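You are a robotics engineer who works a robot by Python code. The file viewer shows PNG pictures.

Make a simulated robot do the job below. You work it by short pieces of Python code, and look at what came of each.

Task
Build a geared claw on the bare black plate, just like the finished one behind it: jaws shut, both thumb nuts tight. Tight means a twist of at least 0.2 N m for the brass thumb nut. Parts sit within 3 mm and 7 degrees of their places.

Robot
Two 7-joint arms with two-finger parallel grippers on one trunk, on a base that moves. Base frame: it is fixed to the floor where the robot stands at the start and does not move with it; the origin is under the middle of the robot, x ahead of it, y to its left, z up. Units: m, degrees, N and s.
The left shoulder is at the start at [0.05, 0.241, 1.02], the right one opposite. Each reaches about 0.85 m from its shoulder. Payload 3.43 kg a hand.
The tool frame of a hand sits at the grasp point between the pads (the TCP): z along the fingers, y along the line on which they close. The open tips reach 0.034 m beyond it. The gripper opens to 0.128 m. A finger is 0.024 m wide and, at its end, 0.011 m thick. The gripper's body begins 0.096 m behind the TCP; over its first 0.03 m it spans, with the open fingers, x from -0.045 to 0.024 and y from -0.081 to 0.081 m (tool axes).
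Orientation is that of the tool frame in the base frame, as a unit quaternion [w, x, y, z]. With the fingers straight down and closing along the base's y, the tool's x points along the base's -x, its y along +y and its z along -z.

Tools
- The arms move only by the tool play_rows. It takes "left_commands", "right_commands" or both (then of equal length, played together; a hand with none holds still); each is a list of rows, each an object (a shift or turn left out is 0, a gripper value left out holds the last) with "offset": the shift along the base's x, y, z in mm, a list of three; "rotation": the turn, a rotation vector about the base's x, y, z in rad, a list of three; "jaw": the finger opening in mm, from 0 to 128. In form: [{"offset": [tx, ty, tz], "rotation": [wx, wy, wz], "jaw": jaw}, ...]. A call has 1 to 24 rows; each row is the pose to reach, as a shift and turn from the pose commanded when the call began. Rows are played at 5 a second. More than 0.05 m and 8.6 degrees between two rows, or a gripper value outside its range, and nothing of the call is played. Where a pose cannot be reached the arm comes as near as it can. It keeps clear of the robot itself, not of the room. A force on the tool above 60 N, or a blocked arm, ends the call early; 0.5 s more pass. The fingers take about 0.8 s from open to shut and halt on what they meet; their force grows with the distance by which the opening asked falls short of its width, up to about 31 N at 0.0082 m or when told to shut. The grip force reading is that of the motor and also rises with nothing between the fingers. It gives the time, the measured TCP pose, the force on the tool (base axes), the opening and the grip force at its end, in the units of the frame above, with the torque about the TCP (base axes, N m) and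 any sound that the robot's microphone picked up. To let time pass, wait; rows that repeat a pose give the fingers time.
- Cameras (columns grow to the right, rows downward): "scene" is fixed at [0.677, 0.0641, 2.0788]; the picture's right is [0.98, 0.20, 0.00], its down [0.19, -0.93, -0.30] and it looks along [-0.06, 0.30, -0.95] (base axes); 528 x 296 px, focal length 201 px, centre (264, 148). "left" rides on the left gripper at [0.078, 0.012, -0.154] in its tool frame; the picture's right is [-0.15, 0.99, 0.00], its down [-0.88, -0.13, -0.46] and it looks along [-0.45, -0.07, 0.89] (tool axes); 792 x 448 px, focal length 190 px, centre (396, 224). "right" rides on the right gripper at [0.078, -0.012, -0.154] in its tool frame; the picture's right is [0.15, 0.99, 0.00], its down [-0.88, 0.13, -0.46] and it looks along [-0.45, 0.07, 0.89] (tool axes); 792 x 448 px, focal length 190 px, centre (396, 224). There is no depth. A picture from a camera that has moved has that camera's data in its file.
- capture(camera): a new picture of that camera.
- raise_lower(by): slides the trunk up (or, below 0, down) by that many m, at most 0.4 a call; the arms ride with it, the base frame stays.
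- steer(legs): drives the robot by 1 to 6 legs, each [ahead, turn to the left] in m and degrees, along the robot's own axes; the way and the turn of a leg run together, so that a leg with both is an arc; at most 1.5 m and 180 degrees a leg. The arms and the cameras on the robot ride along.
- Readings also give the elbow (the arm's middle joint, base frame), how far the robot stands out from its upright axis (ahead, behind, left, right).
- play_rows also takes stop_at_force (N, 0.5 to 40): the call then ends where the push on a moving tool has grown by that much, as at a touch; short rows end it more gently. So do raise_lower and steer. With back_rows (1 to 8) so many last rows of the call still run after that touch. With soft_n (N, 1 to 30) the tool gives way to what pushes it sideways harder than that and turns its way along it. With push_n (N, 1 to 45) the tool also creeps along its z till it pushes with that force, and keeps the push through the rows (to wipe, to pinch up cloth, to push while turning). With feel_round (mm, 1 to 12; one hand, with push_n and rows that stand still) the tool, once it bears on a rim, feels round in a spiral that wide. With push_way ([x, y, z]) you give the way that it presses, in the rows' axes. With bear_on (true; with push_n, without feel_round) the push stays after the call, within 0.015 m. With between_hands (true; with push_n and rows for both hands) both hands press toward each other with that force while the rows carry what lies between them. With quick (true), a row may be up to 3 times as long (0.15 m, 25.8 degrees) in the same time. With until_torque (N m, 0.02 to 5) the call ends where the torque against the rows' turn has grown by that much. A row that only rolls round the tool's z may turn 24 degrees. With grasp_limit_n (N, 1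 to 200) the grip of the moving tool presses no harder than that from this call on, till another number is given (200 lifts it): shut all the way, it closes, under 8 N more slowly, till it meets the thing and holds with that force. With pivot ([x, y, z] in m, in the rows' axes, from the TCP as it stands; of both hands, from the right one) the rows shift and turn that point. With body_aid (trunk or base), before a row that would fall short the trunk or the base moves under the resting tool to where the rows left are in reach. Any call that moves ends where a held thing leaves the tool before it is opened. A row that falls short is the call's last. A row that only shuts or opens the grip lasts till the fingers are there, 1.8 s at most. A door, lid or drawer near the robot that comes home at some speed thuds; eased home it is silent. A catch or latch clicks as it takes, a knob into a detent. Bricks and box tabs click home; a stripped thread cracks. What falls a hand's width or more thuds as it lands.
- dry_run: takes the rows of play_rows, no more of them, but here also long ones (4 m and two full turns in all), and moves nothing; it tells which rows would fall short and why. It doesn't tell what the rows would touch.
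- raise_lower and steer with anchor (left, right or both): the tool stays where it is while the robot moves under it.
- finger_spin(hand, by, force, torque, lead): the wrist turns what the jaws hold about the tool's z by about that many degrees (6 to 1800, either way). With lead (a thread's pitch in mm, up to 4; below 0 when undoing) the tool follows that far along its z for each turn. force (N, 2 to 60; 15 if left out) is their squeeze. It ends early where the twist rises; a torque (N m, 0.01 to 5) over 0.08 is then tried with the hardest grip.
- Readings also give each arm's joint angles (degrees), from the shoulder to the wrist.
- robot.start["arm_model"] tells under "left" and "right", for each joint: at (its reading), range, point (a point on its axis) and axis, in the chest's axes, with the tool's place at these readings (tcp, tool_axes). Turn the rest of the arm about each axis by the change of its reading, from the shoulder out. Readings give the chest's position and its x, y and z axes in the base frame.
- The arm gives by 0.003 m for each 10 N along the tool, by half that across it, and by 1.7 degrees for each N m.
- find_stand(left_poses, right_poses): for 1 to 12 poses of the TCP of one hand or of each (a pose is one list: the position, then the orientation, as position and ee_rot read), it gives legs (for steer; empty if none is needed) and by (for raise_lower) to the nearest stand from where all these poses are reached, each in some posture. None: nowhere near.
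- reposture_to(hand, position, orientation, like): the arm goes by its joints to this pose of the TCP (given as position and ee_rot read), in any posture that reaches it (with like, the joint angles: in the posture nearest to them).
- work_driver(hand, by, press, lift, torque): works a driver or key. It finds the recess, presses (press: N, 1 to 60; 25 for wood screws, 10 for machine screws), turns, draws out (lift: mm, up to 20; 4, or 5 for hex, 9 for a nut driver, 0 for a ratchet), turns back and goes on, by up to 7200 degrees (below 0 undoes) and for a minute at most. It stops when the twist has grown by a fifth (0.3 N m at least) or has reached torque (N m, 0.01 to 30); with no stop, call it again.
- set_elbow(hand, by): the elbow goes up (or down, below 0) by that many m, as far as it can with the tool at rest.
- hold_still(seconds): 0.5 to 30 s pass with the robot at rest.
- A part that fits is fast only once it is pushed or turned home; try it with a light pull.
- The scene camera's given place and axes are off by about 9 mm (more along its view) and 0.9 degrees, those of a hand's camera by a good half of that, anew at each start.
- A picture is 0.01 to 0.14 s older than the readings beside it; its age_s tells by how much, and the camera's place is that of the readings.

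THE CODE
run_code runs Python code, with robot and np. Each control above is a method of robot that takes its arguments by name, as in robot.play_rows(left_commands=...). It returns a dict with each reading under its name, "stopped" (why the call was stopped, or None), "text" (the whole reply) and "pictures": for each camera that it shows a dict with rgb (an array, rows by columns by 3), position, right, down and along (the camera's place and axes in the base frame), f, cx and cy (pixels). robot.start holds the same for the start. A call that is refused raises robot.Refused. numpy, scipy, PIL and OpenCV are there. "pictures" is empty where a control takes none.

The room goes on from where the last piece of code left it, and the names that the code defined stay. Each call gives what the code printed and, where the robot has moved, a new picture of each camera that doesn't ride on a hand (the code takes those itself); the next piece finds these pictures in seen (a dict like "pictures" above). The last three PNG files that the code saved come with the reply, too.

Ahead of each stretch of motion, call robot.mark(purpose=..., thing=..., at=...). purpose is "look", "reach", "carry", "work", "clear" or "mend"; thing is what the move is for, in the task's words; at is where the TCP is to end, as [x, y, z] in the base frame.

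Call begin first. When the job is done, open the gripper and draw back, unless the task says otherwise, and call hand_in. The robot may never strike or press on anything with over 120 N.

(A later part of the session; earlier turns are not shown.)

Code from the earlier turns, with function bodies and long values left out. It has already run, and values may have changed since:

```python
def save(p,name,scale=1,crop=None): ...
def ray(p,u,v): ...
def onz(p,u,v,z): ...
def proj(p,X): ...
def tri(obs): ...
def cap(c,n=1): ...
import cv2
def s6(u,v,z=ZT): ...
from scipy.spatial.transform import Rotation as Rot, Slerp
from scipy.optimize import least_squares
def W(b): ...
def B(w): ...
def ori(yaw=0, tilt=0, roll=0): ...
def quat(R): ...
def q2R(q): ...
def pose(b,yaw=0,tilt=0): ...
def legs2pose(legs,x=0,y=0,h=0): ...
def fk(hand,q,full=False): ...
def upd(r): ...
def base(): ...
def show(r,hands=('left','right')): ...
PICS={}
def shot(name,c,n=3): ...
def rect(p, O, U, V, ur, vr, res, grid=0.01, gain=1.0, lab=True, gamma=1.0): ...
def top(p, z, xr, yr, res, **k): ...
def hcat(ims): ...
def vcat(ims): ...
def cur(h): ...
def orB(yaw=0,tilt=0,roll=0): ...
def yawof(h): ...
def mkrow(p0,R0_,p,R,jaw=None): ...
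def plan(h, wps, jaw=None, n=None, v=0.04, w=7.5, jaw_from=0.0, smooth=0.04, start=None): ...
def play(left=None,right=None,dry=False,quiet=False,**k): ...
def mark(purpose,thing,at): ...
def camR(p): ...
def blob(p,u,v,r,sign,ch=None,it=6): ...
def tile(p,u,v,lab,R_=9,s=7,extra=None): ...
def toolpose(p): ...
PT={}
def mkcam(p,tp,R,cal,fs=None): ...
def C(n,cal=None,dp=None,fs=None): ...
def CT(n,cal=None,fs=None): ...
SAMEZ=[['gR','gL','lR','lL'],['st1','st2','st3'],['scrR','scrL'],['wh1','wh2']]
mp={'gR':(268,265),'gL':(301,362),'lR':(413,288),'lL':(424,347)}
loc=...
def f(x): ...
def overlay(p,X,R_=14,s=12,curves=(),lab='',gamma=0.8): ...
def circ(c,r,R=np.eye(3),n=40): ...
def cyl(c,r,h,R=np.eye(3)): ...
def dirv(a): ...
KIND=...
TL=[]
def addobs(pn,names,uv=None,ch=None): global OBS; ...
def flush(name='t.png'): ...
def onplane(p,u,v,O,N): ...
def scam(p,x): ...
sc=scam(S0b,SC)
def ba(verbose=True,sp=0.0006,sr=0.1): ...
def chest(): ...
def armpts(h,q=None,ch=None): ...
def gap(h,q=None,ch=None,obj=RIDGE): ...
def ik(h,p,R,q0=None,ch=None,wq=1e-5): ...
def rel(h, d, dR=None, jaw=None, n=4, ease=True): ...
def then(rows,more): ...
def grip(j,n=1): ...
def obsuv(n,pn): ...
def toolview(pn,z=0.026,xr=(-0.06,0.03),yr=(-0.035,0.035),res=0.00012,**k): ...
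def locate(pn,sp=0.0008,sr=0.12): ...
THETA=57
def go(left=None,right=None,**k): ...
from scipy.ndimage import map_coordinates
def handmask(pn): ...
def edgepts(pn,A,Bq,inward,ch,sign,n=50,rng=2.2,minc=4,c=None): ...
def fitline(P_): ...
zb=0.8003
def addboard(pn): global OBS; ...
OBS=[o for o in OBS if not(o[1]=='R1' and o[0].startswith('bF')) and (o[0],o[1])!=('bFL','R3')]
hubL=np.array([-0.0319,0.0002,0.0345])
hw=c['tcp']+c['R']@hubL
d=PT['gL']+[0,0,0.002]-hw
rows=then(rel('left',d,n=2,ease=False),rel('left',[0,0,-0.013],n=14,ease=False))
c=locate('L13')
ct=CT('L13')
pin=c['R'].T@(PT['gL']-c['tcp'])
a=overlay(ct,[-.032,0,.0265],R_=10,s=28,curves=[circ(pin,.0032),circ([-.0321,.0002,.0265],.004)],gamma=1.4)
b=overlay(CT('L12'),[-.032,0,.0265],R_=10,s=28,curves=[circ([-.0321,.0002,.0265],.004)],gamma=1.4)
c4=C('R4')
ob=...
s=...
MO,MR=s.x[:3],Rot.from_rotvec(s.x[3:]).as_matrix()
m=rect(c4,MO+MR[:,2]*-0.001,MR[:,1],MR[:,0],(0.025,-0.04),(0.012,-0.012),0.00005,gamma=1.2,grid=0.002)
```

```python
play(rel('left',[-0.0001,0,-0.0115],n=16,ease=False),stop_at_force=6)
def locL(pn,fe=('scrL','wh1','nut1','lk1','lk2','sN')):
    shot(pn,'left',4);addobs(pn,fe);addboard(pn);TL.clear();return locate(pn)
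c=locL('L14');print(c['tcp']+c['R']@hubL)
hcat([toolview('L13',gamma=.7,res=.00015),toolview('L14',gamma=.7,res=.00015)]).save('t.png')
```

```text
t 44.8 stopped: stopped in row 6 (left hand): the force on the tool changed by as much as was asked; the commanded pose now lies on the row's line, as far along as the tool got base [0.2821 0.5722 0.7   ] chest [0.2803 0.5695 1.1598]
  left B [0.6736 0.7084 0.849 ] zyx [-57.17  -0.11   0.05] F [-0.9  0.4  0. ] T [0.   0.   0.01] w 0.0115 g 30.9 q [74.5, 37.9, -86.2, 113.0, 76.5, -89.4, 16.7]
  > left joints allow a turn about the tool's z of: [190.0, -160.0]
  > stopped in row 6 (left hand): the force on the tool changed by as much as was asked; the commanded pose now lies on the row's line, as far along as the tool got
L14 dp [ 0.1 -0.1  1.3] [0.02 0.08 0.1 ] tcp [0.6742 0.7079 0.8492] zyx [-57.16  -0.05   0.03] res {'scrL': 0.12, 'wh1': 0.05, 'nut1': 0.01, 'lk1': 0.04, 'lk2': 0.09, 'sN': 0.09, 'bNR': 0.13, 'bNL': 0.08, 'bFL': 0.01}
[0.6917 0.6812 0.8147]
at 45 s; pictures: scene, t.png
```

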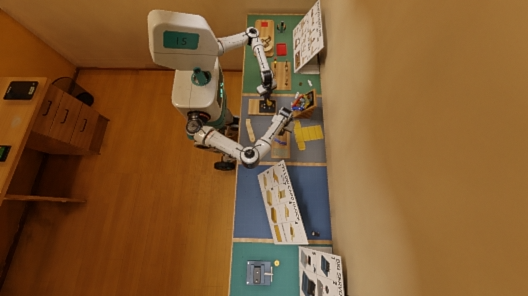

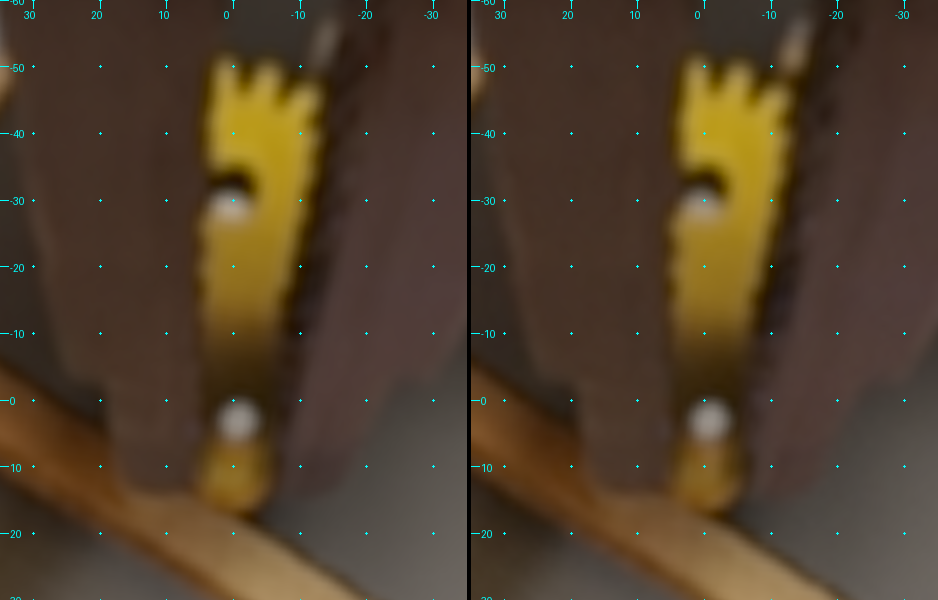

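```python
mark('work','yellow gear arm',c['tcp']-[0,0,0.01])
play([{},{}],push_n=5,feel_round=1.5)
c=locL('L15');print(c['tcp']+c['R']@hubL)
hcat([toolview('L14',gamma=.7,res=.00015),toolview('L15',gamma=.7,res=.00015)]).save('t.png')
```

```text
t 47.5 stopped: stopped in row 2 (left hand): it sank and bears again, or is held from two sides; the commanded pose is now the measured one base [0.2821 0.5722 0.7   ] chest [0.2803 0.5695 1.1597]
  left B [0.6742 0.7077 0.8419] zyx [-57.17  -0.11   0.05] F [-0.1  0.4  1.4] T [ 0.01  0.02 -0.02] w 0.0115 g 31.1 q [73.6, 37.9, -86.5, 112.7, 75.5, -88.8, 16.5]
  > left joints allow a turn about the tool's z of: [190.0, -160.0]
  > the left tool went since the first touch: [0.0001, 0.0001, -0.0073]
  > stopped in row 2 (left hand): it sank and bears again, or is held from two sides; the commanded pose is now the measured one
L15 dp [-1.3  1.3  0.4] [ 0.04  0.   -0.01] tcp [0.6739 0.7081 0.8414] zyx [-57.16  -0.07   0.05] res {'scrL': 0.06, 'wh1': 1.13, 'nut1': 0.11, 'lk1': 0.14, 'lk2': 0.1, 'sN': 0.08, 'bNR': 0.08, 'bNL': 0.06, 'bFL': 0.17}
[0.6914 0.6814 0.8069]
at 48 s; pictures: scene, t.png
```

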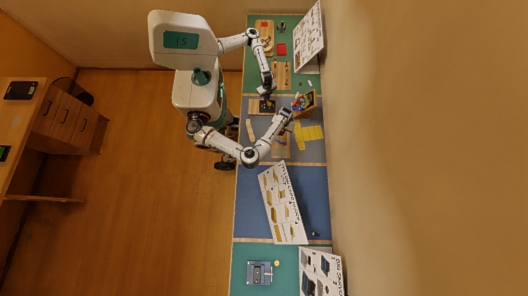

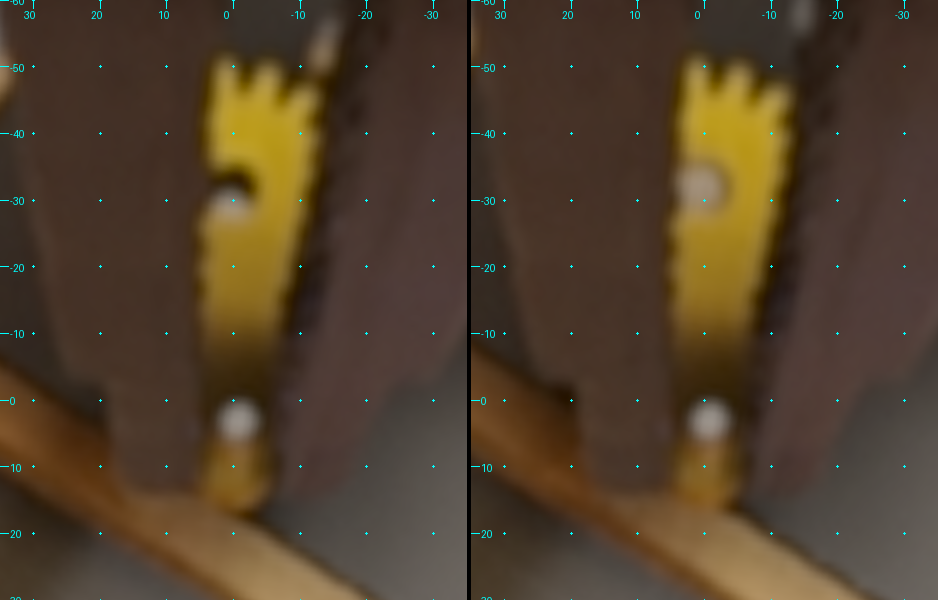

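```python
ct=CT('R10')
for n,(u,v) in dict(rail1=(477,527),rail2=(1090,598),rail3=(387,603),rail4=(1167,685),b1=(140,860),b2=(1320,880),b3=(260,725),wr=(655,850),wr2=(965,875)).items():
    print(n,onplane(ct,u/2,v/2,np.array([0.024,0,0]),np.array([1,0,0])))
for n,(u,v) in dict(tip=(762,399),s0=(752,430),s1=(740,432),m=(722,490),top=(707,548)).items():
    print(n,onplane(ct,u/2,v/2,np.array([0.010,0,0]),np.array([1,0,0])))
c11=C('L11');c12=C('L12')
print('wall',onz(c11,1415/2,345/2,.7825),onz(c11,1205/2,523/2,.7825),onz(c12,1322/2,510/2,.7825),'sign2 foot',onz(c11,1243/2,220/2,.7825))
f2=onz(c11,1243/2,220/2,.7825);f3=onz(c11,1415/2,345/2,.7825);nn=np.cross(f3-f2,[0,0,1]);print(onplane(c11,792,267/2,f2,nn),onplane(sc,220+623/6,280/6,f2,nn))
print('model',[MO+MR@[x,y,-.014] for x in(-.148,.052) for y in(-.062,.062)])
hcat([top(c11,0.7905,(0.84,1.09),(0.70,0.98),0.00036,grid=0.02),top(c12,0.7905,(0.84,1.09),(0.70,0.98),0.00036,grid=0.02)]).save('t.png')
save(shot('R15','right'),'r.png',1.5)
```

```text
rail1 [ 0.024  -0.0626 -0.0985]
rail2 [ 0.024   0.0624 -0.0975]
rail3 [ 0.024  -0.0627 -0.1162]
rail4 [ 0.024   0.0626 -0.116 ]
b1 [ 0.024  -0.0588 -0.1428]
b2 [ 0.024   0.0602 -0.1388]
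b3 [ 0.024  -0.0612 -0.1325]
wr [ 0.024  -0.016  -0.1401]
wr2 [ 0.024   0.0163 -0.1404]
tip [ 0.01   -0.0163  0.0344]
s0 [ 0.01   -0.0176 -0.0062]
s1 [ 0.01   -0.0224 -0.01  ]
m [ 0.01   -0.0225 -0.0546]
top [ 0.01   -0.0218 -0.0813]
wall [1.0717 0.9661 0.7825] [1.0725 0.7846 0.7825] [1.0717 0.7845 0.7825] sign2 foot [0.8835 0.9676 0.7825]
[0.9428 0.9672 0.8858] [1.033  0.9664 1.047 ]
model [array([0.8578, 0.5721, 0.8234]), array([0.8579, 0.6961, 0.8229]), array([0.9725, 0.5725, 0.9872]), array([0.9727, 0.6965, 0.9867])]
at 48 s; pictures: t.png, r.png
```

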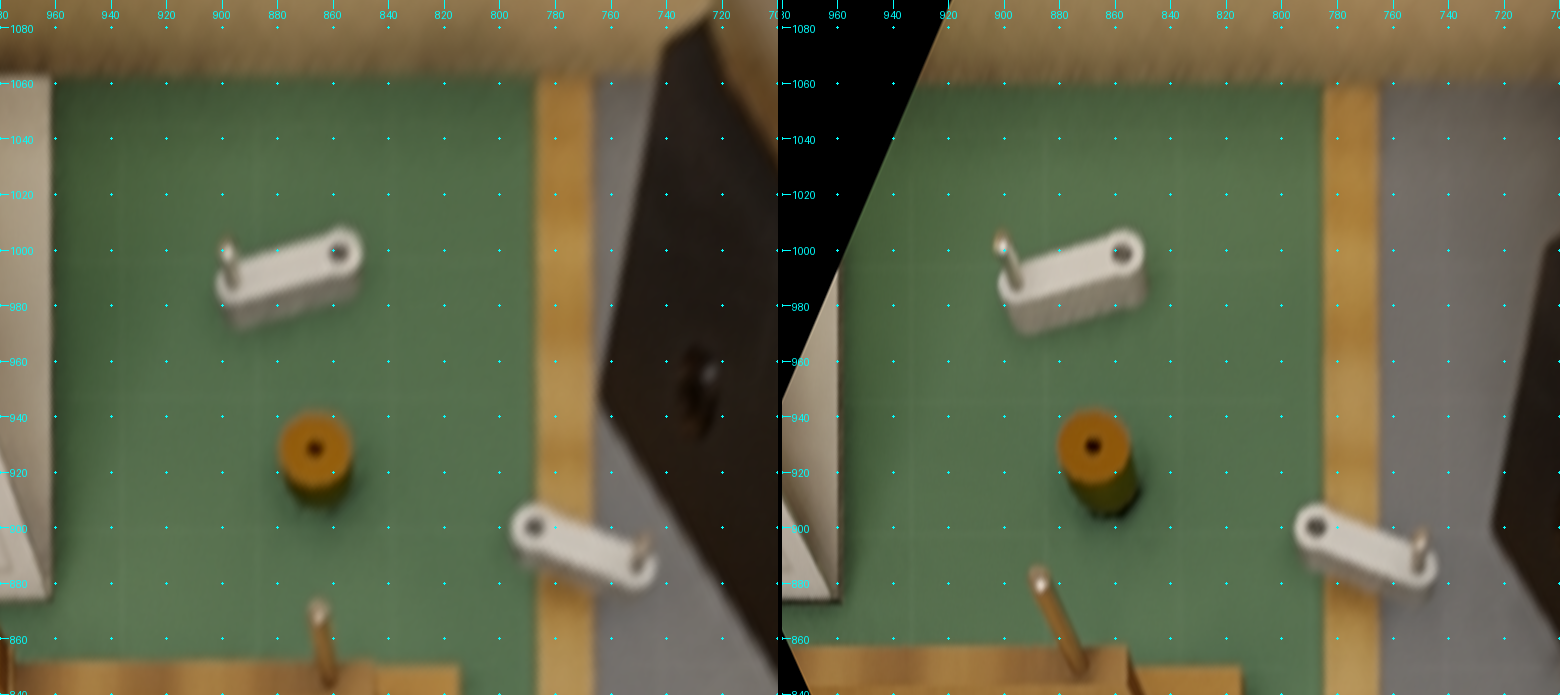

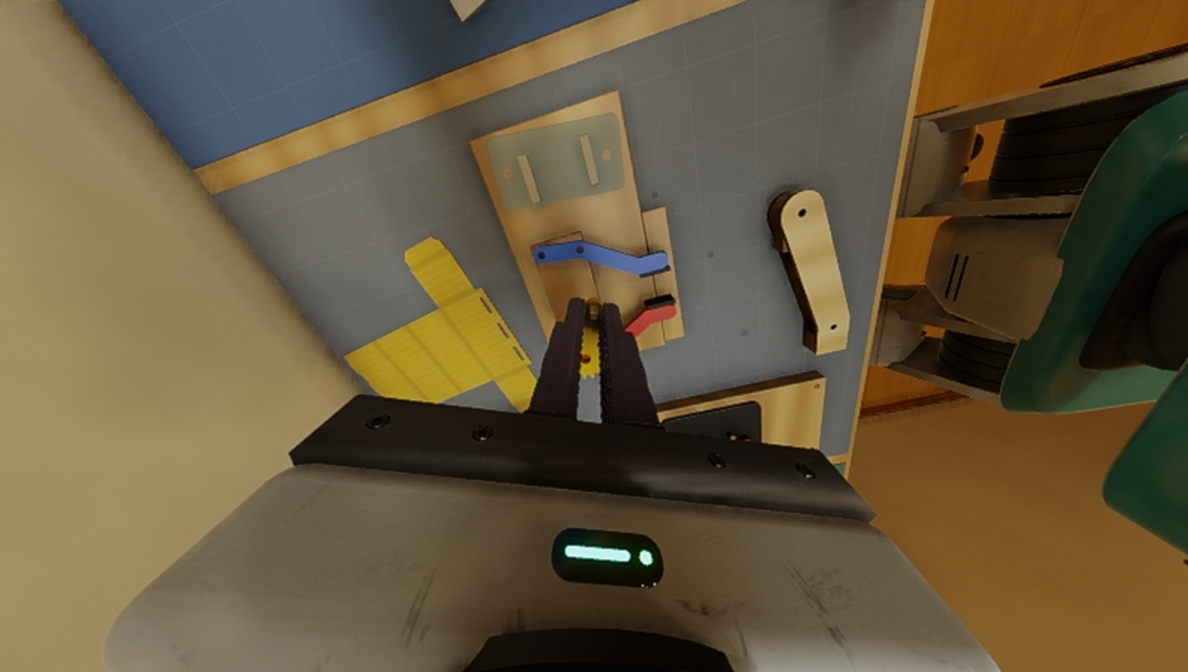

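```python
mark('clear','yellow gear arm',c['tcp']+[0,0,0.05])
go(then(grip(25,2),rel('left',[0,0,0.05],jaw=30,n=3)))
c=locL('L16')
top(c,0.8145,(0.63,0.74),(0.63,0.74),0.00014,gamma=.8).save('t.png')
s=shot('S16','scene');save(s,'s.png',12,(240,70,310,150))
```

```text
Traceback (most recent call last):
  File "code35", line 3, in <module>
    go(then(grip(25,2),rel('left',[0,0,0.05],jaw=30,n=3)))
       ~~~~^^^^^^^^^^^^^^^^^^^^^^^^^^^^^^^^^^^^^^^^^^^^^^
  File "code22", line 14, in then
    o=np.array(rows[-1]['offset']);R=Rot.from_rotvec(rows[-1]['rotation']);out=list(rows)
               ~~~~~~~~^^^^^^^^^^
KeyError: 'offset'
at 48 s; pictures: none, as the robot has not moved
```

```python
def grip(j,n=1): return [{'offset':[0.,0.,0.],'rotation':[0.,0.,0.],'jaw':float(j)}]*n
go(then(grip(25,1),rel('left',[0,0,0.05],jaw=30,n=3)))
c=locL('L16')
top(c,0.8145,(0.63,0.74),(0.63,0.74),0.00014,gamma=.8).save('t.png')
s=shot('S16','scene');save(s,'s.png',12,(240,70,310,150))
```

```text
t 49.1 stopped: None base [0.2821 0.5722 0.7   ] chest [0.2804 0.5693 1.1598]
  left B [0.6729 0.709  0.8899] zyx [-57.17  -0.21   0.09] F [-0.1  0.2  0.9] T [ 0.04 -0.02 -0.03] w 0.0298 g 0.1 q [78.1, 38.2, -82.5, 114.7, 81.4, -93.8, 17.5]
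  > left joints allow a turn about the tool's z of: [190.0, -160.0]
L16 dp [-1.1  1.5 -1. ] [ 0.08 -0.02  0.08] tcp [0.6736 0.7081 0.891 ] zyx [-57.16  -0.09   0.15] res {'scrL': 0.09, 'wh1': 0.03, 'nut1': 0.06, 'lk1': 0.05, 'lk2': 0.03, 'sN': 1.11, 'bNR': 0.11, 'bNL': 0.07, 'bFL': 0.13, 'bFR': 0.18}
at 49 s; pictures: scene, t.png, s.png
```

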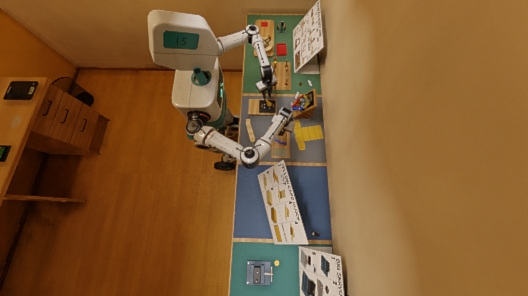

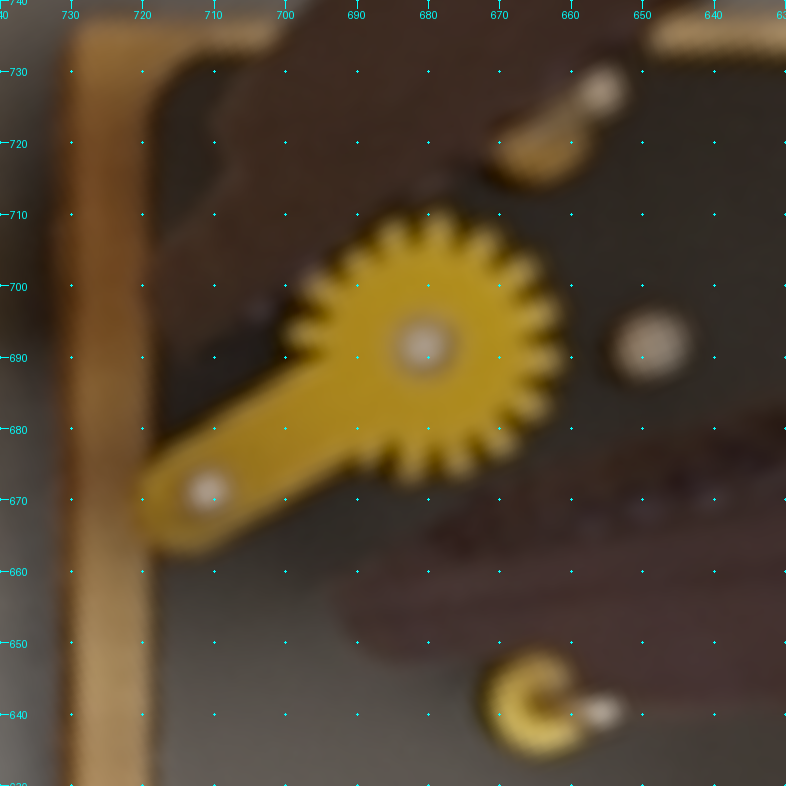

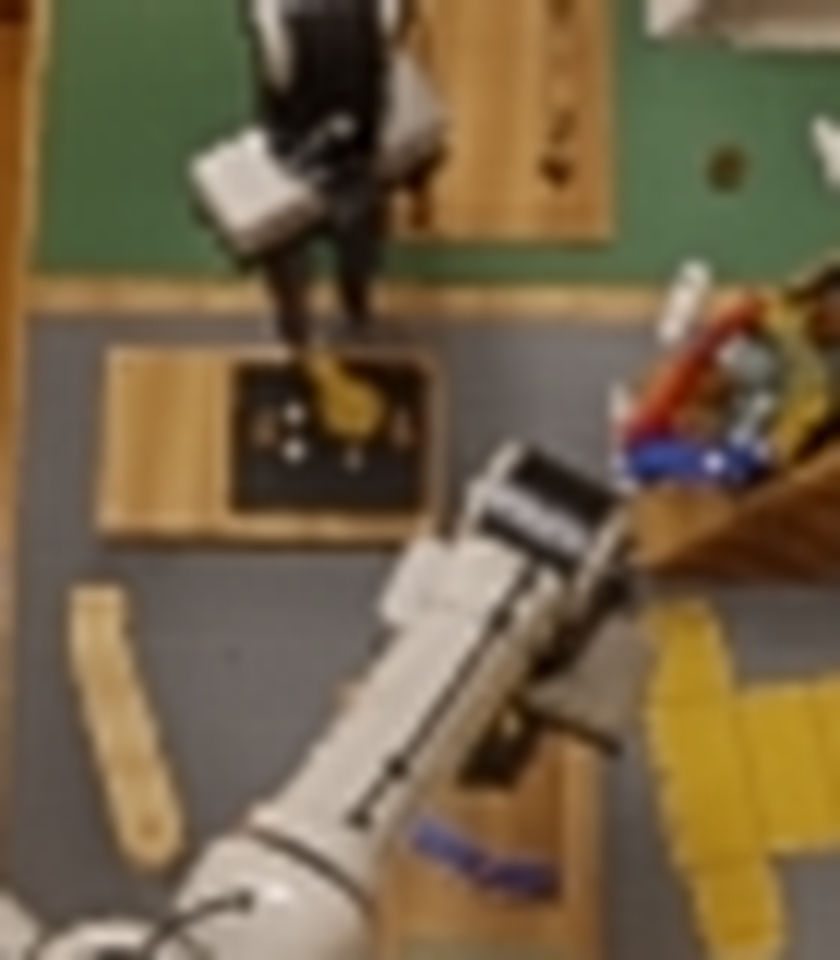

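```python
def phase(p,ctr,R=np.eye(3),arc=None,ch=(1,1,-2),pn=None):
    a=np.radians(np.arange(arc[0],arc[1],0.5));g=np.asarray(p['rgb'],float)@np.array(ch,float);v=0
    for r in(.0155,.0165,.0175):
        uv=proj(p,np.asarray(ctr)+r*np.stack([np.cos(a),np.sin(a),0*a],1)@R.T);v=v+map_coordinates(g,[uv[:,1]-.5,uv[:,0]-.5],order=3)
    A=np.stack([np.cos(16*a),np.sin(16*a),1+0*a,np.cos(a),np.sin(a)],1);k=np.linalg.lstsq(A,v,rcond=None)[0]
    return np.degrees(np.arctan2(k[1],k[0]))/16
def armangle(ph,near): 
    a=ph-5.625;return a+22.5*np.round((near-a)/22.5)
print('left arm',armangle(phase(c,PT['gL'],arc=(170,372.5)),123))
print('model',armangle(phase(C('R4'),MO+MR@[0,.0163,0],MR,arc=(-45,90)),135),armangle(phase(C('R4'),MO+MR@[0,-.0163,0],MR,arc=(-90,45)),225))
OBS=[o for o in OBS if (o[0],o[1]) not in(('sN','L16'),('wh1','L15'))]
k2=np.array([0.900,0.7877,0])+0.022*dirv(249)
tR=PT['gR']*[1,1,0]+0.032*dirv(180+THETA)
mark('carry','yellow gear arm',tR+[0,0,0.86])
go(plan('left',[([0.78,0.77,0.90],-85),(k2+[-0.005,0.006,0.885],-109),(k2+[0,0.002,0.86],-111)],n=12,smooth=.03,jaw=32),
   plan('right',[(tR+[0.005,-0.03,0.90],58),(tR+[0,0,0.86],THETA)],n=12,smooth=.03))
l=shot('L17','left',4);r=shot('R17','right',4);save(l,'l.png',1.5);save(r,'r.png',2)
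```

```text
left arm 122.24029168347273
model 134.9418920248652 224.68501300708786
t 52.1 stopped: None base [0.2821 0.5722 0.7   ] chest [0.2804 0.5693 1.1599]
  left B [0.8938 0.7678 0.861 ] zyx [-111.11   -0.02   -0.16] F [ 0.1 -0.3  0.1] T [0.01 0.02 0.  ] w 0.0328 g 0.0 q [80.7, 18.7, -82.6, 49.1, 80.5, -87.5, -82.0]
  right B [0.6745 0.6216 0.8587] zyx [56.85 -0.13  0.19] F [-0.2  0.8 -0.3] T [0.   0.02 0.  ] w 0.0115 g 31.5 q [91.1, 4.3, -102.7, 91.7, 90.8, -77.2, 31.2]
  > left joints allow a turn about the tool's z of: [90.0, -250.0]
  > right joints allow a turn about the tool's z of: [140.0, -200.0]
at 52 s; pictures: scene, l.png, r.png
```

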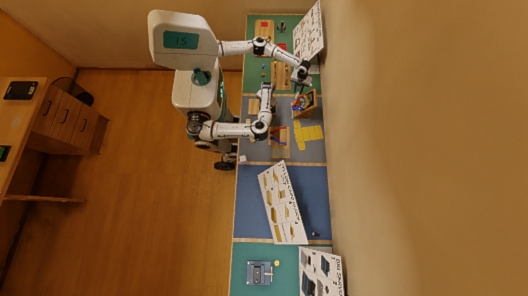

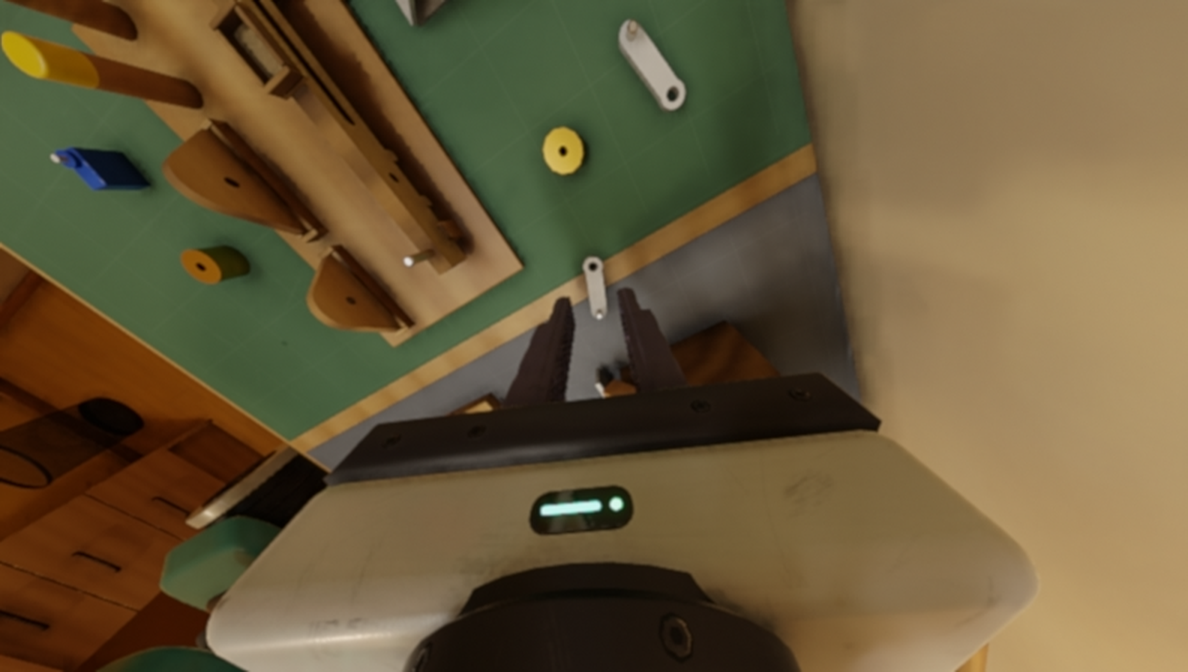

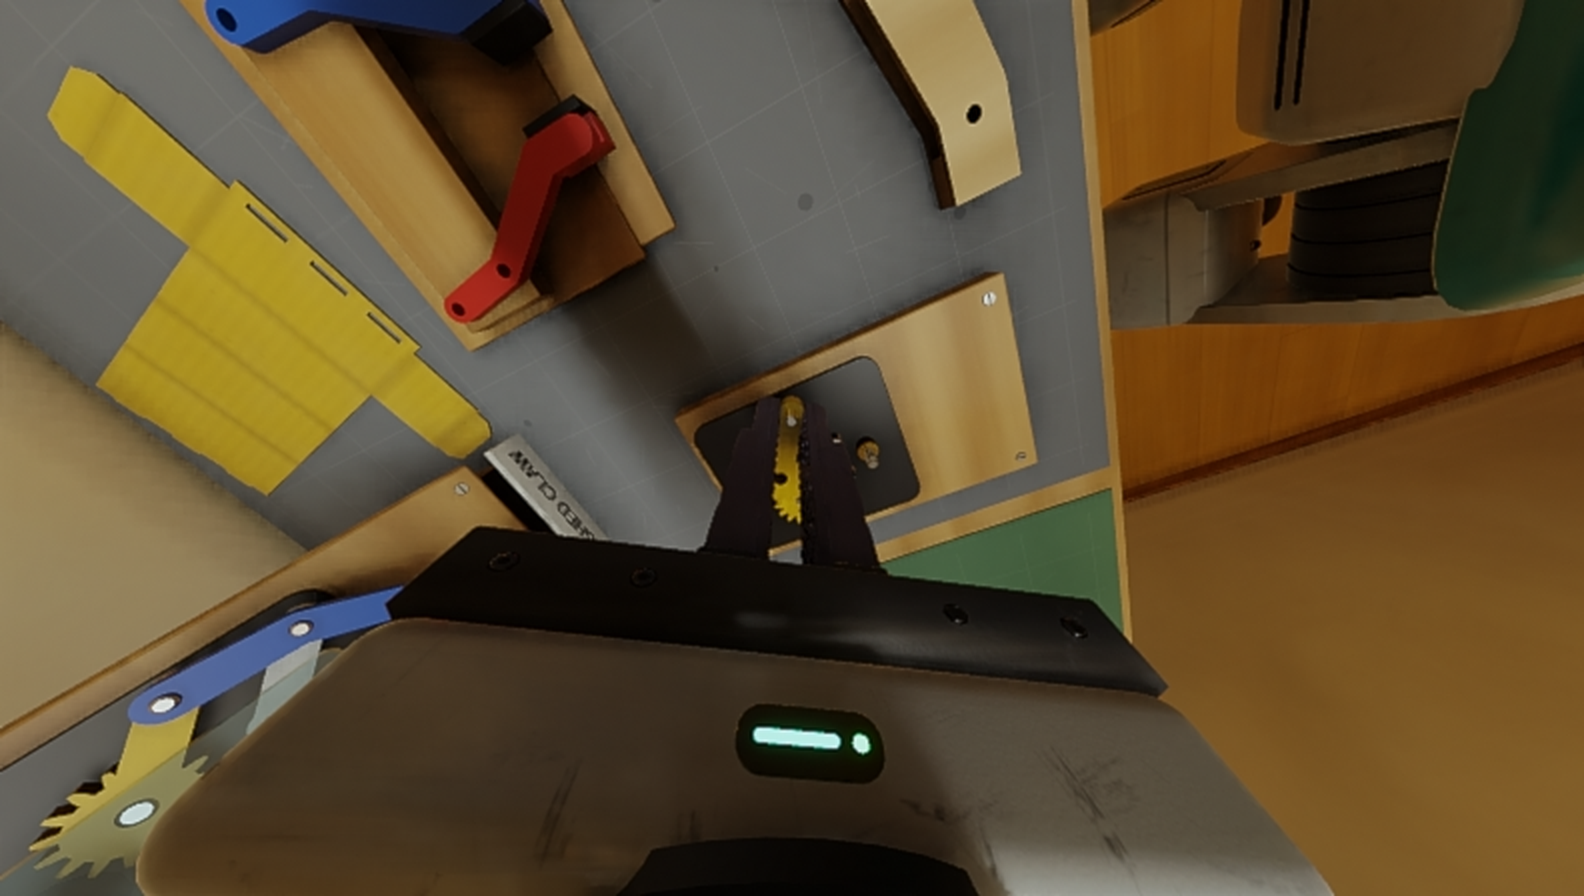

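```python
addobs('R17',['st1','wh1','red1','red2','blu1','scrR']);addboard('R17');addobs('L17',['nut1','lk1','lk2','nut2','st3']);flush('f.png')
ba();c=locate('R17');cl=locate('L17')
ct=CT('R8');uv=blob(PICS['R8'],*proj(ct,[-.032,0,.0265]),3.6,-1,[1,1,-2]);print(uv,onz(ct,*uv,.0265))
ct7=CT('R7');uv=blob(PICS['R7'],*proj(ct7,[-.031,-.001,.0265]),4.5,-1,[1,0,0]);h7=onz(ct7,*uv,.0265);print(h7,armangle(phase(ct7,h7,np.diag([1,-1,-1.]),arc=(130,220)),0))
hcat([toolview('R8',z=.0265,xr=(-.06,.02),yr=(-.015,.02),res=.0001,grid=.005),toolview('R10',z=.0265,xr=(-.06,.02),yr=(-.015,.02),res=.0001,grid=.005),toolview('R17',z=.0265,xr=(-.06,.02),yr=(-.015,.02),res=.0001,grid=.005),top(cl,0.7908,(0.86,0.92),(0.735,0.80),.00013)]).save('t.png')
robot.capture(camera='right');
```

```text
rms 0.073 finger 0.310 [0.0113 0.0013] [1. 1.]
left [-3.15 -1.5  -7.56] [0.08 0.31 0.09] sd [0.36 0.25 0.58] [0.05 0.07 0.05]
right [ 0.57  1.12 -2.13] [ 0.22  0.4  -0.58] sd [0.36 0.26 0.57] [0.06 0.07 0.05]
bad []
bFL [0.7433 0.7266 0.7992]; bFR [0.744  0.6026 0.7995]; bNL [0.5441 0.7258 0.7993]; bNR [0.5444 0.6024 0.7995]; blu1 [0.807  0.3879 0.8118]; blu2 [0.7724 0.3922 0.8114]; gL [0.6919 0.6808 0.8146]; gR [0.6921 0.6481 0.8146]; hubA [0.5714 1.0434 0.7905]; hubB [0.969  0.1705 0.7913]; lL [0.6579 0.6763 0.8145]; lR [0.658  0.6523 0.8146]; lk1 [1.0003 0.8577 0.7897]; lk2 [0.9013 0.7874 0.7897]; nut1 [0.9232 0.8657 0.7956]; nut2 [0.6415 0.9391 0.8043]; red1 [0.8062 0.5039 0.8114]; red2 [0.7722 0.4993 0.811 ]; sF [0.722  0.6643 0.831 ]; sN [0.642  0.6644 0.8311]; scrL [0.5538 0.716  0.801 ]; scrR [0.554 0.612 0.801]; st1 [0.6245 0.5312 0.7827]; st2 [0.6533 0.4347 0.7825]; st3 [0.6066 0.8688 0.7824]; st4 [0.6972 0.3691 0.7825]; wh1 [0.5476 0.5334 0.8058]; wh2 [0.5837 0.4137 0.8059]
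R17 dp [-0.  -0.8  0.5] [0.06 0.01 0.1 ] tcp [0.6746 0.6232 0.86  ] zyx [56.92 -0.22  0.15] res {'st1': 0.09, 'wh1': 0.1, 'red1': 0.13, 'red2': 0.24, 'blu1': 0.11, 'scrR': 0.03, 'bNR': 0.09, 'bNL': 0.1, 'bFR': 0.15}
L17 dp [-0.4 -0.8  0.2] [0.01 0.02 0.09] tcp [0.8932 0.7679 0.8608] zyx [-111.22   -0.03   -0.06] res {'nut1': 0.03, 'lk1': 0.02, 'lk2': 0.01, 'nut2': 0.04, 'st3': 0.03}
(np.float64(389.2748055975219), np.float64(239.3595505816258)) [-0.0323 -0.0012  0.0265]
[-0.0314 -0.0011  0.0265] -0.13248970232443025
at 52 s; pictures: f.png, t.png
```

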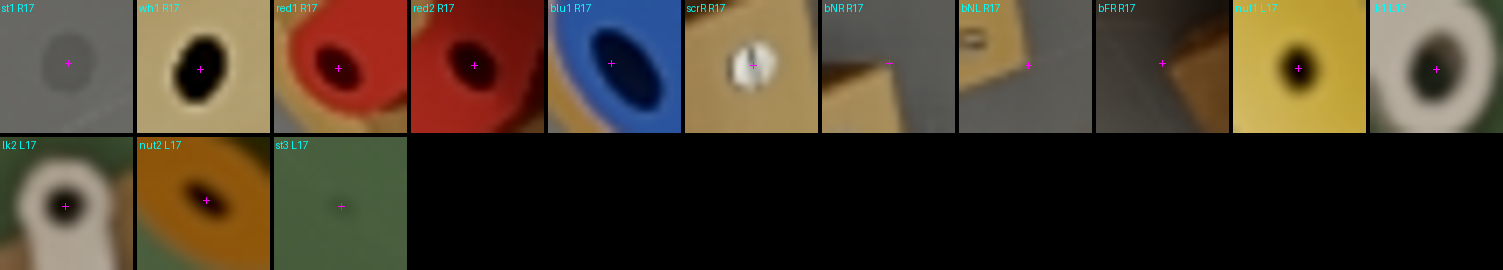

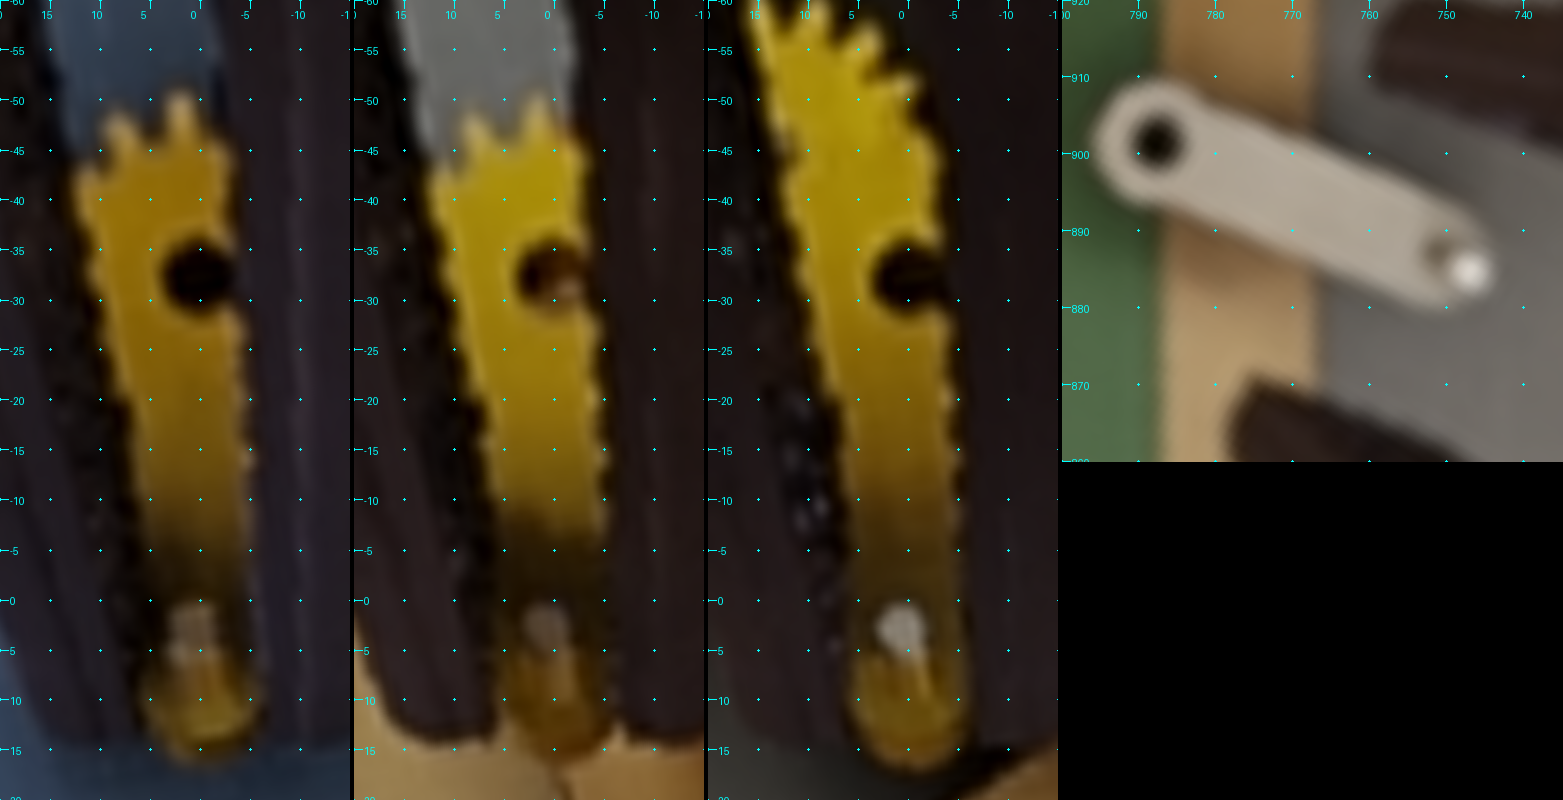

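```python
OBS=[o for o in OBS if (o[0],o[1]) not in(('blu1','R17'),)]
_blob=blob
def addobs(pn,names,uv=None,ch=None):
    global OBS
    c=C(pn);m=handmask(pn)
    for n in names:
        sg,r,ch0=KIND[n]
        X=PT[n] if uv is None else onz(c,uv[0]/2,uv[1]/2,0.8)
        if (X-c['position'])@c['along']<0.03: continue
        u,v=proj(c,X);rp=np.linalg.norm(proj(c,circ(X,r))-[u,v],axis=1).max()+0.8
        if not(rp+5<u<787-rp and rp+5<v<443-rp) or m[int(v),int(u)]: continue
        uu,vv=blob(PICS[pn],u,v,rp,sg,ch or ch0)
        OBS=[o for o in OBS if (o[0],o[1])!=(n,pn)]+[(n,pn,uu,vv)];TL.append(tile(PICS[pn],uu,vv,n+' '+pn))
ba(False);c=locate('R17')
hubR=np.array([-0.0323,0.0,0.0345])
Rt=orB(57.7);tcp=PT['gR']+[0,0,0.001]-Rt@hubR;print(tcp-c['tcp'])
mark('carry','yellow gear arm',tcp-[0,0,0.009])
go(right=rel('right',tcp-c['tcp'],Rt@c['R'].T,n=4))
def locR(pn,fe=('st1','st2','wh1','wh2','red1','red2','scrR')):
    shot(pn,'right',3);addobs(pn,fe);addboard(pn);TL.clear();return locate(pn)
c=locR('R18');print(c['tcp']+c['R']@hubR-PT['gR'])
```

```text
rms 0.066 finger 0.312 [0.0113 0.0013] [1. 1.]
left [-3.14 -1.48 -7.63] [0.09 0.31 0.1 ] sd [0.36 0.25 0.58] [0.05 0.07 0.05]
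right [ 0.63  1.07 -2.21] [ 0.21  0.4  -0.58] sd [0.36 0.26 0.57] [0.05 0.07 0.05]
bad []
R17 dp [-0.2 -0.7  0.5] [-0.02 -0.06  0.08] tcp [0.6745 0.6233 0.86  ] zyx [56.89 -0.18  0.04] res {'st1': 0.03, 'wh1': 0.07, 'red1': 0.07, 'red2': 0.13, 'scrR': 0.05, 'bNR': 0.08, 'bNL': 0.01, 'bFR': 0.15}
[ 0.0004 -0.0025 -0.0099]
t 53.0 stopped: None base [0.2821 0.5722 0.7   ] chest [0.2804 0.5694 1.1599]
  right B [0.6753 0.6199 0.8494] zyx [58.    0.45 -0.25] F [-0.3 -0.5 -0.8] T [-0.   -0.01  0.  ] w 0.0115 g 30.8 q [90.2, 4.2, -103.6, 91.1, 90.0, -76.9, 29.9]
  > right joints allow a turn about the tool's z of: [140.0, -200.0]
R18 dp [ 0.  -0.4 -0.9] [ 0.04 -0.08 -0.01] tcp [0.6757 0.6206 0.85  ] zyx [57.9   0.37 -0.23] res {'st1': 0.05, 'wh1': 0.14, 'red1': 0.07, 'red2': 0.11, 'scrR': 0.09, 'bNR': 0.1, 'bNL': 0.04, 'bFR': 0.12}
[ 0.0007 -0.0003  0.0007]
at 53 s; pictures: scene
```

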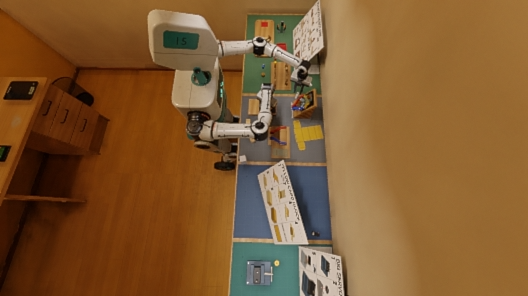

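```python
play(right=rel('right',[-0.0007,0.0003,-0.0005],n=1))
mark('work','yellow gear arm',tcp-[0,0,0.009])
play(right=[{},{}],push_n=5,feel_round=1.5)
c=locR('R19');print(c['tcp']+c['R']@hubR-PT['gR'])
hcat([toolview(n,z=.0265,xr=(-.075,.02),yr=(-.015,.025),res=.00012,grid=.005) for n in('R18','R19')]).save('t.png')
```

```text
t 53.4 stopped: None base [0.2821 0.5722 0.7   ] chest [0.2804 0.5694 1.1599]
  right B [0.6746 0.621  0.8485] zyx [57.84  0.45 -0.25] F [ 0.4 -0.1 -0.3] T [-0.01  0.   -0.02] w 0.0115 g 31.3 q [90.1, 4.2, -103.7, 91.2, 89.9, -76.8, 30.1]
  > right joints allow a turn about the tool's z of: [140.0, -200.0]
t 71.3 stopped: None base [0.2821 0.5722 0.7   ] chest [0.2801 0.5695 1.1599]
  right B [0.6755 0.6192 0.8404] zyx [58.82 -0.06 -0.32] F [-0.3 -0.   3.2] T [ 0.01  0.07 -0.03] w 0.0115 g 31.0 q [87.0, 4.9, -101.7, 91.3, 86.5, -78.1, 29.2]
  > right joints allow a turn about the tool's z of: [140.0, -200.0]
  > the right tool went since the first touch: [0.0006, -0.0003, -0.0001]
R19 dp [ 1.4 -0.8 -0.5] [ 0.09 -0.16 -0.05] tcp [0.6751 0.6206 0.8409] zyx [58.78 -0.23 -0.21] res {'st1': 0.08, 'wh1': 0.18, 'red1': 0.01, 'red2': 0.1, 'scrR': 0.06, 'bNR': 0.32, 'bNL': 0.06, 'bFR': 0.12}
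[-0.0001  0.0002 -0.0081]
at 71 s; pictures: scene, t.png
```

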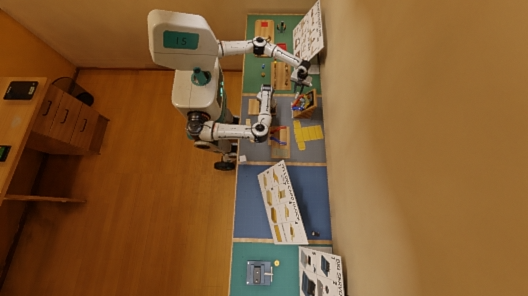

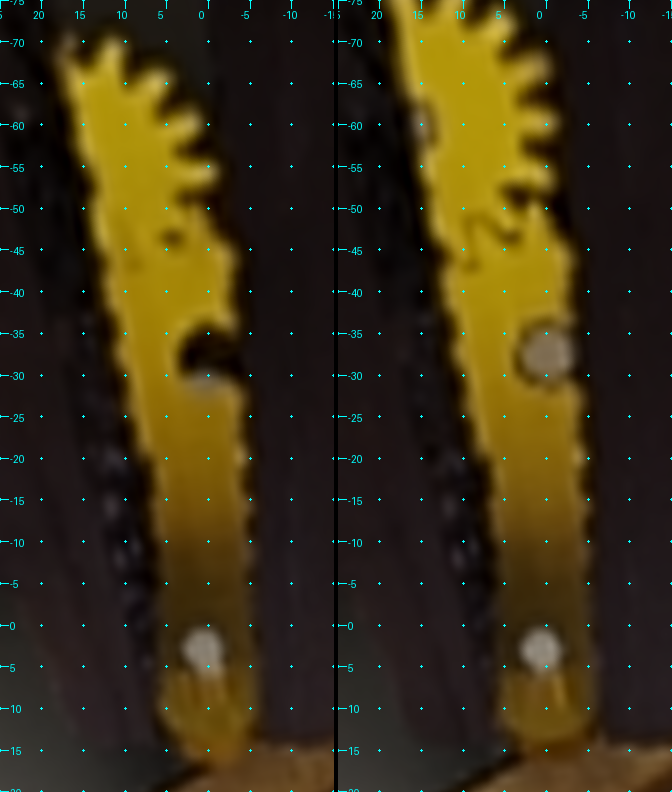

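```python
cl=C('L17');h2=onz(cl,*obsuv('lk2','L17'),0.7903);t2=h2*[1,1,0]+0.023*dirv(248.8)+[0,0,0.8172]
mark('reach','white link',t2)
go(rel('left',t2-cl['tcp'],orB(-111.2)@cl['R'].T,jaw=25,n=5),then(grip(25,1),rel('right',[0,0,0.05],jaw=34,n=4)))
c=locR('R20');shot('L20','left');addobs('L20',['nut1','lk1','lk2','nut2']);TL.clear();cl=locate('L20')
print('right arm',armangle(phase(c,PT['gR'],arc=(-45,45)),237),'left',armangle(phase(c,PT['gL'],arc=(-50,40)),123))
hcat([top(c,0.8145,(0.63,0.74),(0.595,0.735),0.00016,gamma=.8),toolview('L20',xr=(-.04,.04),res=.00013)]).save('t.png')
```

```text
t 72.6 stopped: None base [0.2821 0.5722 0.7   ] chest [0.2799 0.57   1.1605]
  left B [0.892  0.7654 0.8179] zyx [-111.11   -0.02   -0.16] F [ 0.  -0.5 -0.2] T [0.05 0.   0.01] w 0.0245 g 0.1 q [77.4, 16.9, -84.9, 45.7, 80.4, -82.6, -83.2]
  right B [0.6762 0.6197 0.8888] zyx [57.84  0.25  0.03] F [-0.3 -0.1 -0.2] T [-0.01  0.01 -0.01] w 0.0336 g 0.1 q [90.9, 5.6, -97.4, 92.4, 90.8, -82.9, 29.7]
  > left joints allow a turn about the tool's z of: [90.0, -260.0]
  > right joints allow a turn about the tool's z of: [140.0, -200.0]
R20 dp [ 0.   0.2 -0.9] [-0.   -0.05 -0.03] tcp [0.6763 0.6198 0.8887] zyx [57.83  0.4   0.1 ] res {'st1': 0.12, 'st2': 0.01, 'wh1': 0.12, 'red1': 0.05, 'red2': 0.35, 'scrR': 0.13, 'bNR': 0.07, 'bNL': 0.05, 'bFL': 0.14, 'bFR': 0.14}
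L20 dp [0.6 0.5 0.2] [0.06 0.04 0.06] tcp [0.8924 0.7658 0.8175] zyx [-111.19   -0.02   -0.09] res {'nut1': 0.02, 'lk1': 0.04, 'lk2': 0.1, 'nut2': 0.04}
right arm 238.40196290362456 left 121.17058900365927
at 73 s; pictures: scene, t.png
```

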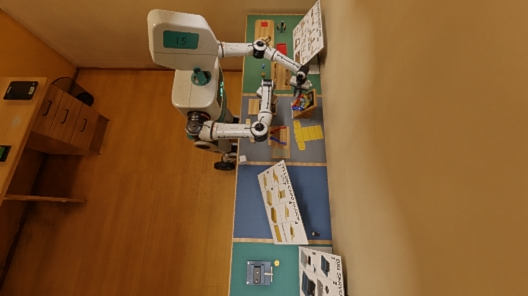

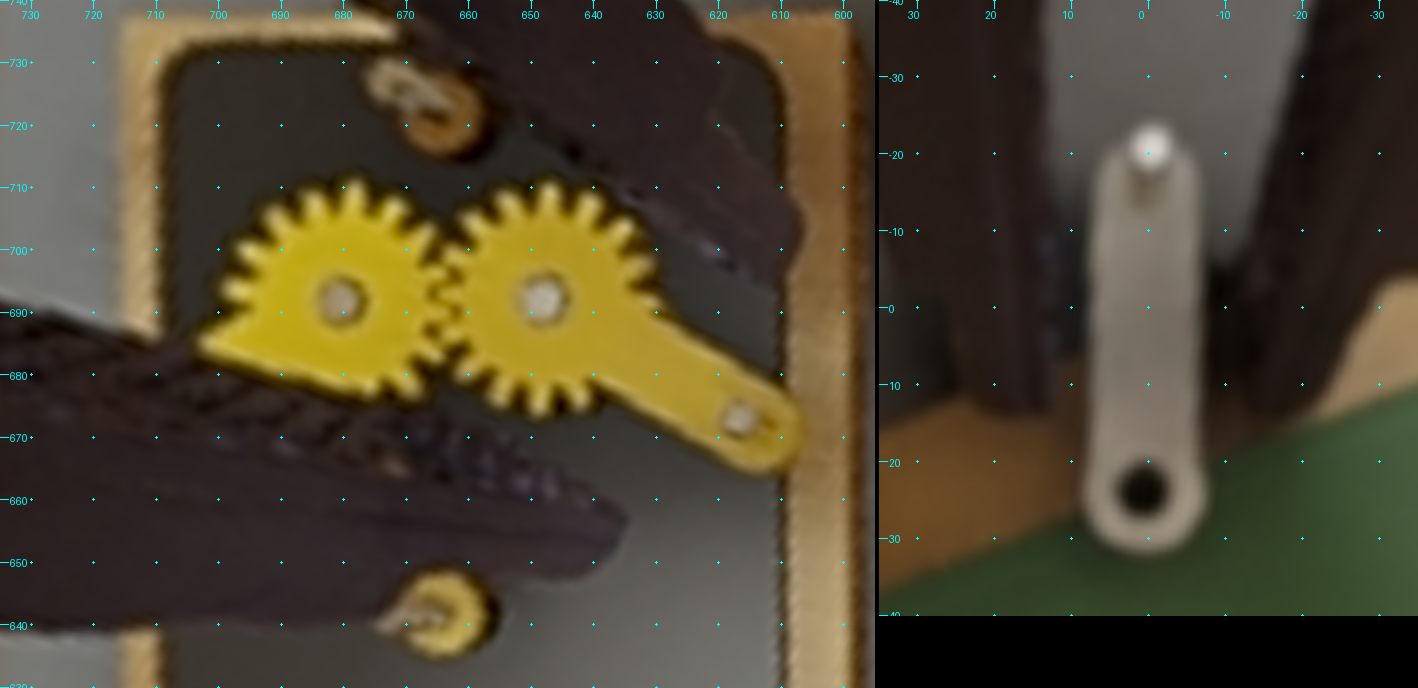

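```python
THETA=58.5
play(then(rel('left',cl['R']@[0.0004,0.0004,0.0003],n=1),grip(0,2)))
shot('L21','left')
pl=cur('left')[0]
tK=PT['lR']*[1,1,0]+0.0235*dirv(180+THETA)
jb=(PT['blu1']+PT['blu2'])/2*[1,1,0]
mark('carry','white link',tK+[0,0,0.862])
go(plan('left',[(pl+[-0.005,0,0.075],-111),([0.76,0.74,0.90],-116),(tK+[0.005,0.005,0.90],-121),(tK+[0,0,0.872],THETA-180)],n=14,smooth=.03),
   plan('right',[([0.72,0.52,0.905],25),(jb+[0,0.01,0.895],-5),(jb+[0,0,0.872],-7)],n=13,smooth=.03,jaw=34))
c=locL('L22');cr=locR('R22',('st1','st2','st4','wh1','wh2','red1','red2','blu1','blu2'))
save(PICS['L22'],'l.png',1.5);save(PICS['R22'],'r.png',2)
```

```text
t 73.7 stopped: None base [0.2821 0.5722 0.7   ] chest [0.2799 0.57   1.1605]
  left B [0.8936 0.7654 0.817 ] zyx [-111.11   -0.02   -0.16] F [0.4 0.7 0.1] T [ 0.02 -0.02 -0.02] w 0.0117 g 30.8 q [77.4, 16.7, -84.8, 45.1, 80.3, -82.6, -83.6]
  > left joints allow a turn about the tool's z of: [90.0, -260.0]
t 77.0 stopped: None base [0.2821 0.5722 0.7   ] chest [0.2791 0.5687 1.1625]
  left B [0.6459 0.6338 0.8713] zyx [-121.34   -0.09   -0.06] F [ 0.5 -0.1 -0.2] T [ 0.04  0.   -0.05] w 0.0117 g 30.8 q [77.4, 25.7, -87.1, 113.2, 78.7, -92.1, -35.2]
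  right B [0.789  0.3886 0.8707] zyx [-7.19  0.01 -0.23] F [-0.3  1.1  0.2] T [-0.   -0.02 -0.01] w 0.0336 g 0.0 q [90.1, 36.6, -100.2, 89.3, 90.2, -80.1, 60.6]
  > left joints allow a turn about the tool's z of: [130.0, -210.0]
  > right joints allow a turn about the tool's z of: [110.0, -230.0]
L22 dp [-0.4  0.9  0.5] [-0.13 -0.1   0.02] tcp [0.646  0.6348 0.8723] zyx [-121.17   -0.05    0.07] res {'scrL': 0.14, 'sN': 0.12, 'bNL': 0.16, 'bFL': 0.21, 'bFR': 0.3}
R22 dp [ 0.3 -0.1 -1.4] [ 0.23 -0.11  0.08] tcp [0.7887 0.3893 0.8711] zyx [-7.07  0.05  0.1 ] res {'st1': 0.01, 'st2': 0.17, 'st4': 0.18, 'red1': 0.24, 'red2': 0.32, 'blu1': 0.59, 'blu2': 0.15, 'bFR': 0.17}
at 77 s; pictures: scene, l.png, r.png
```

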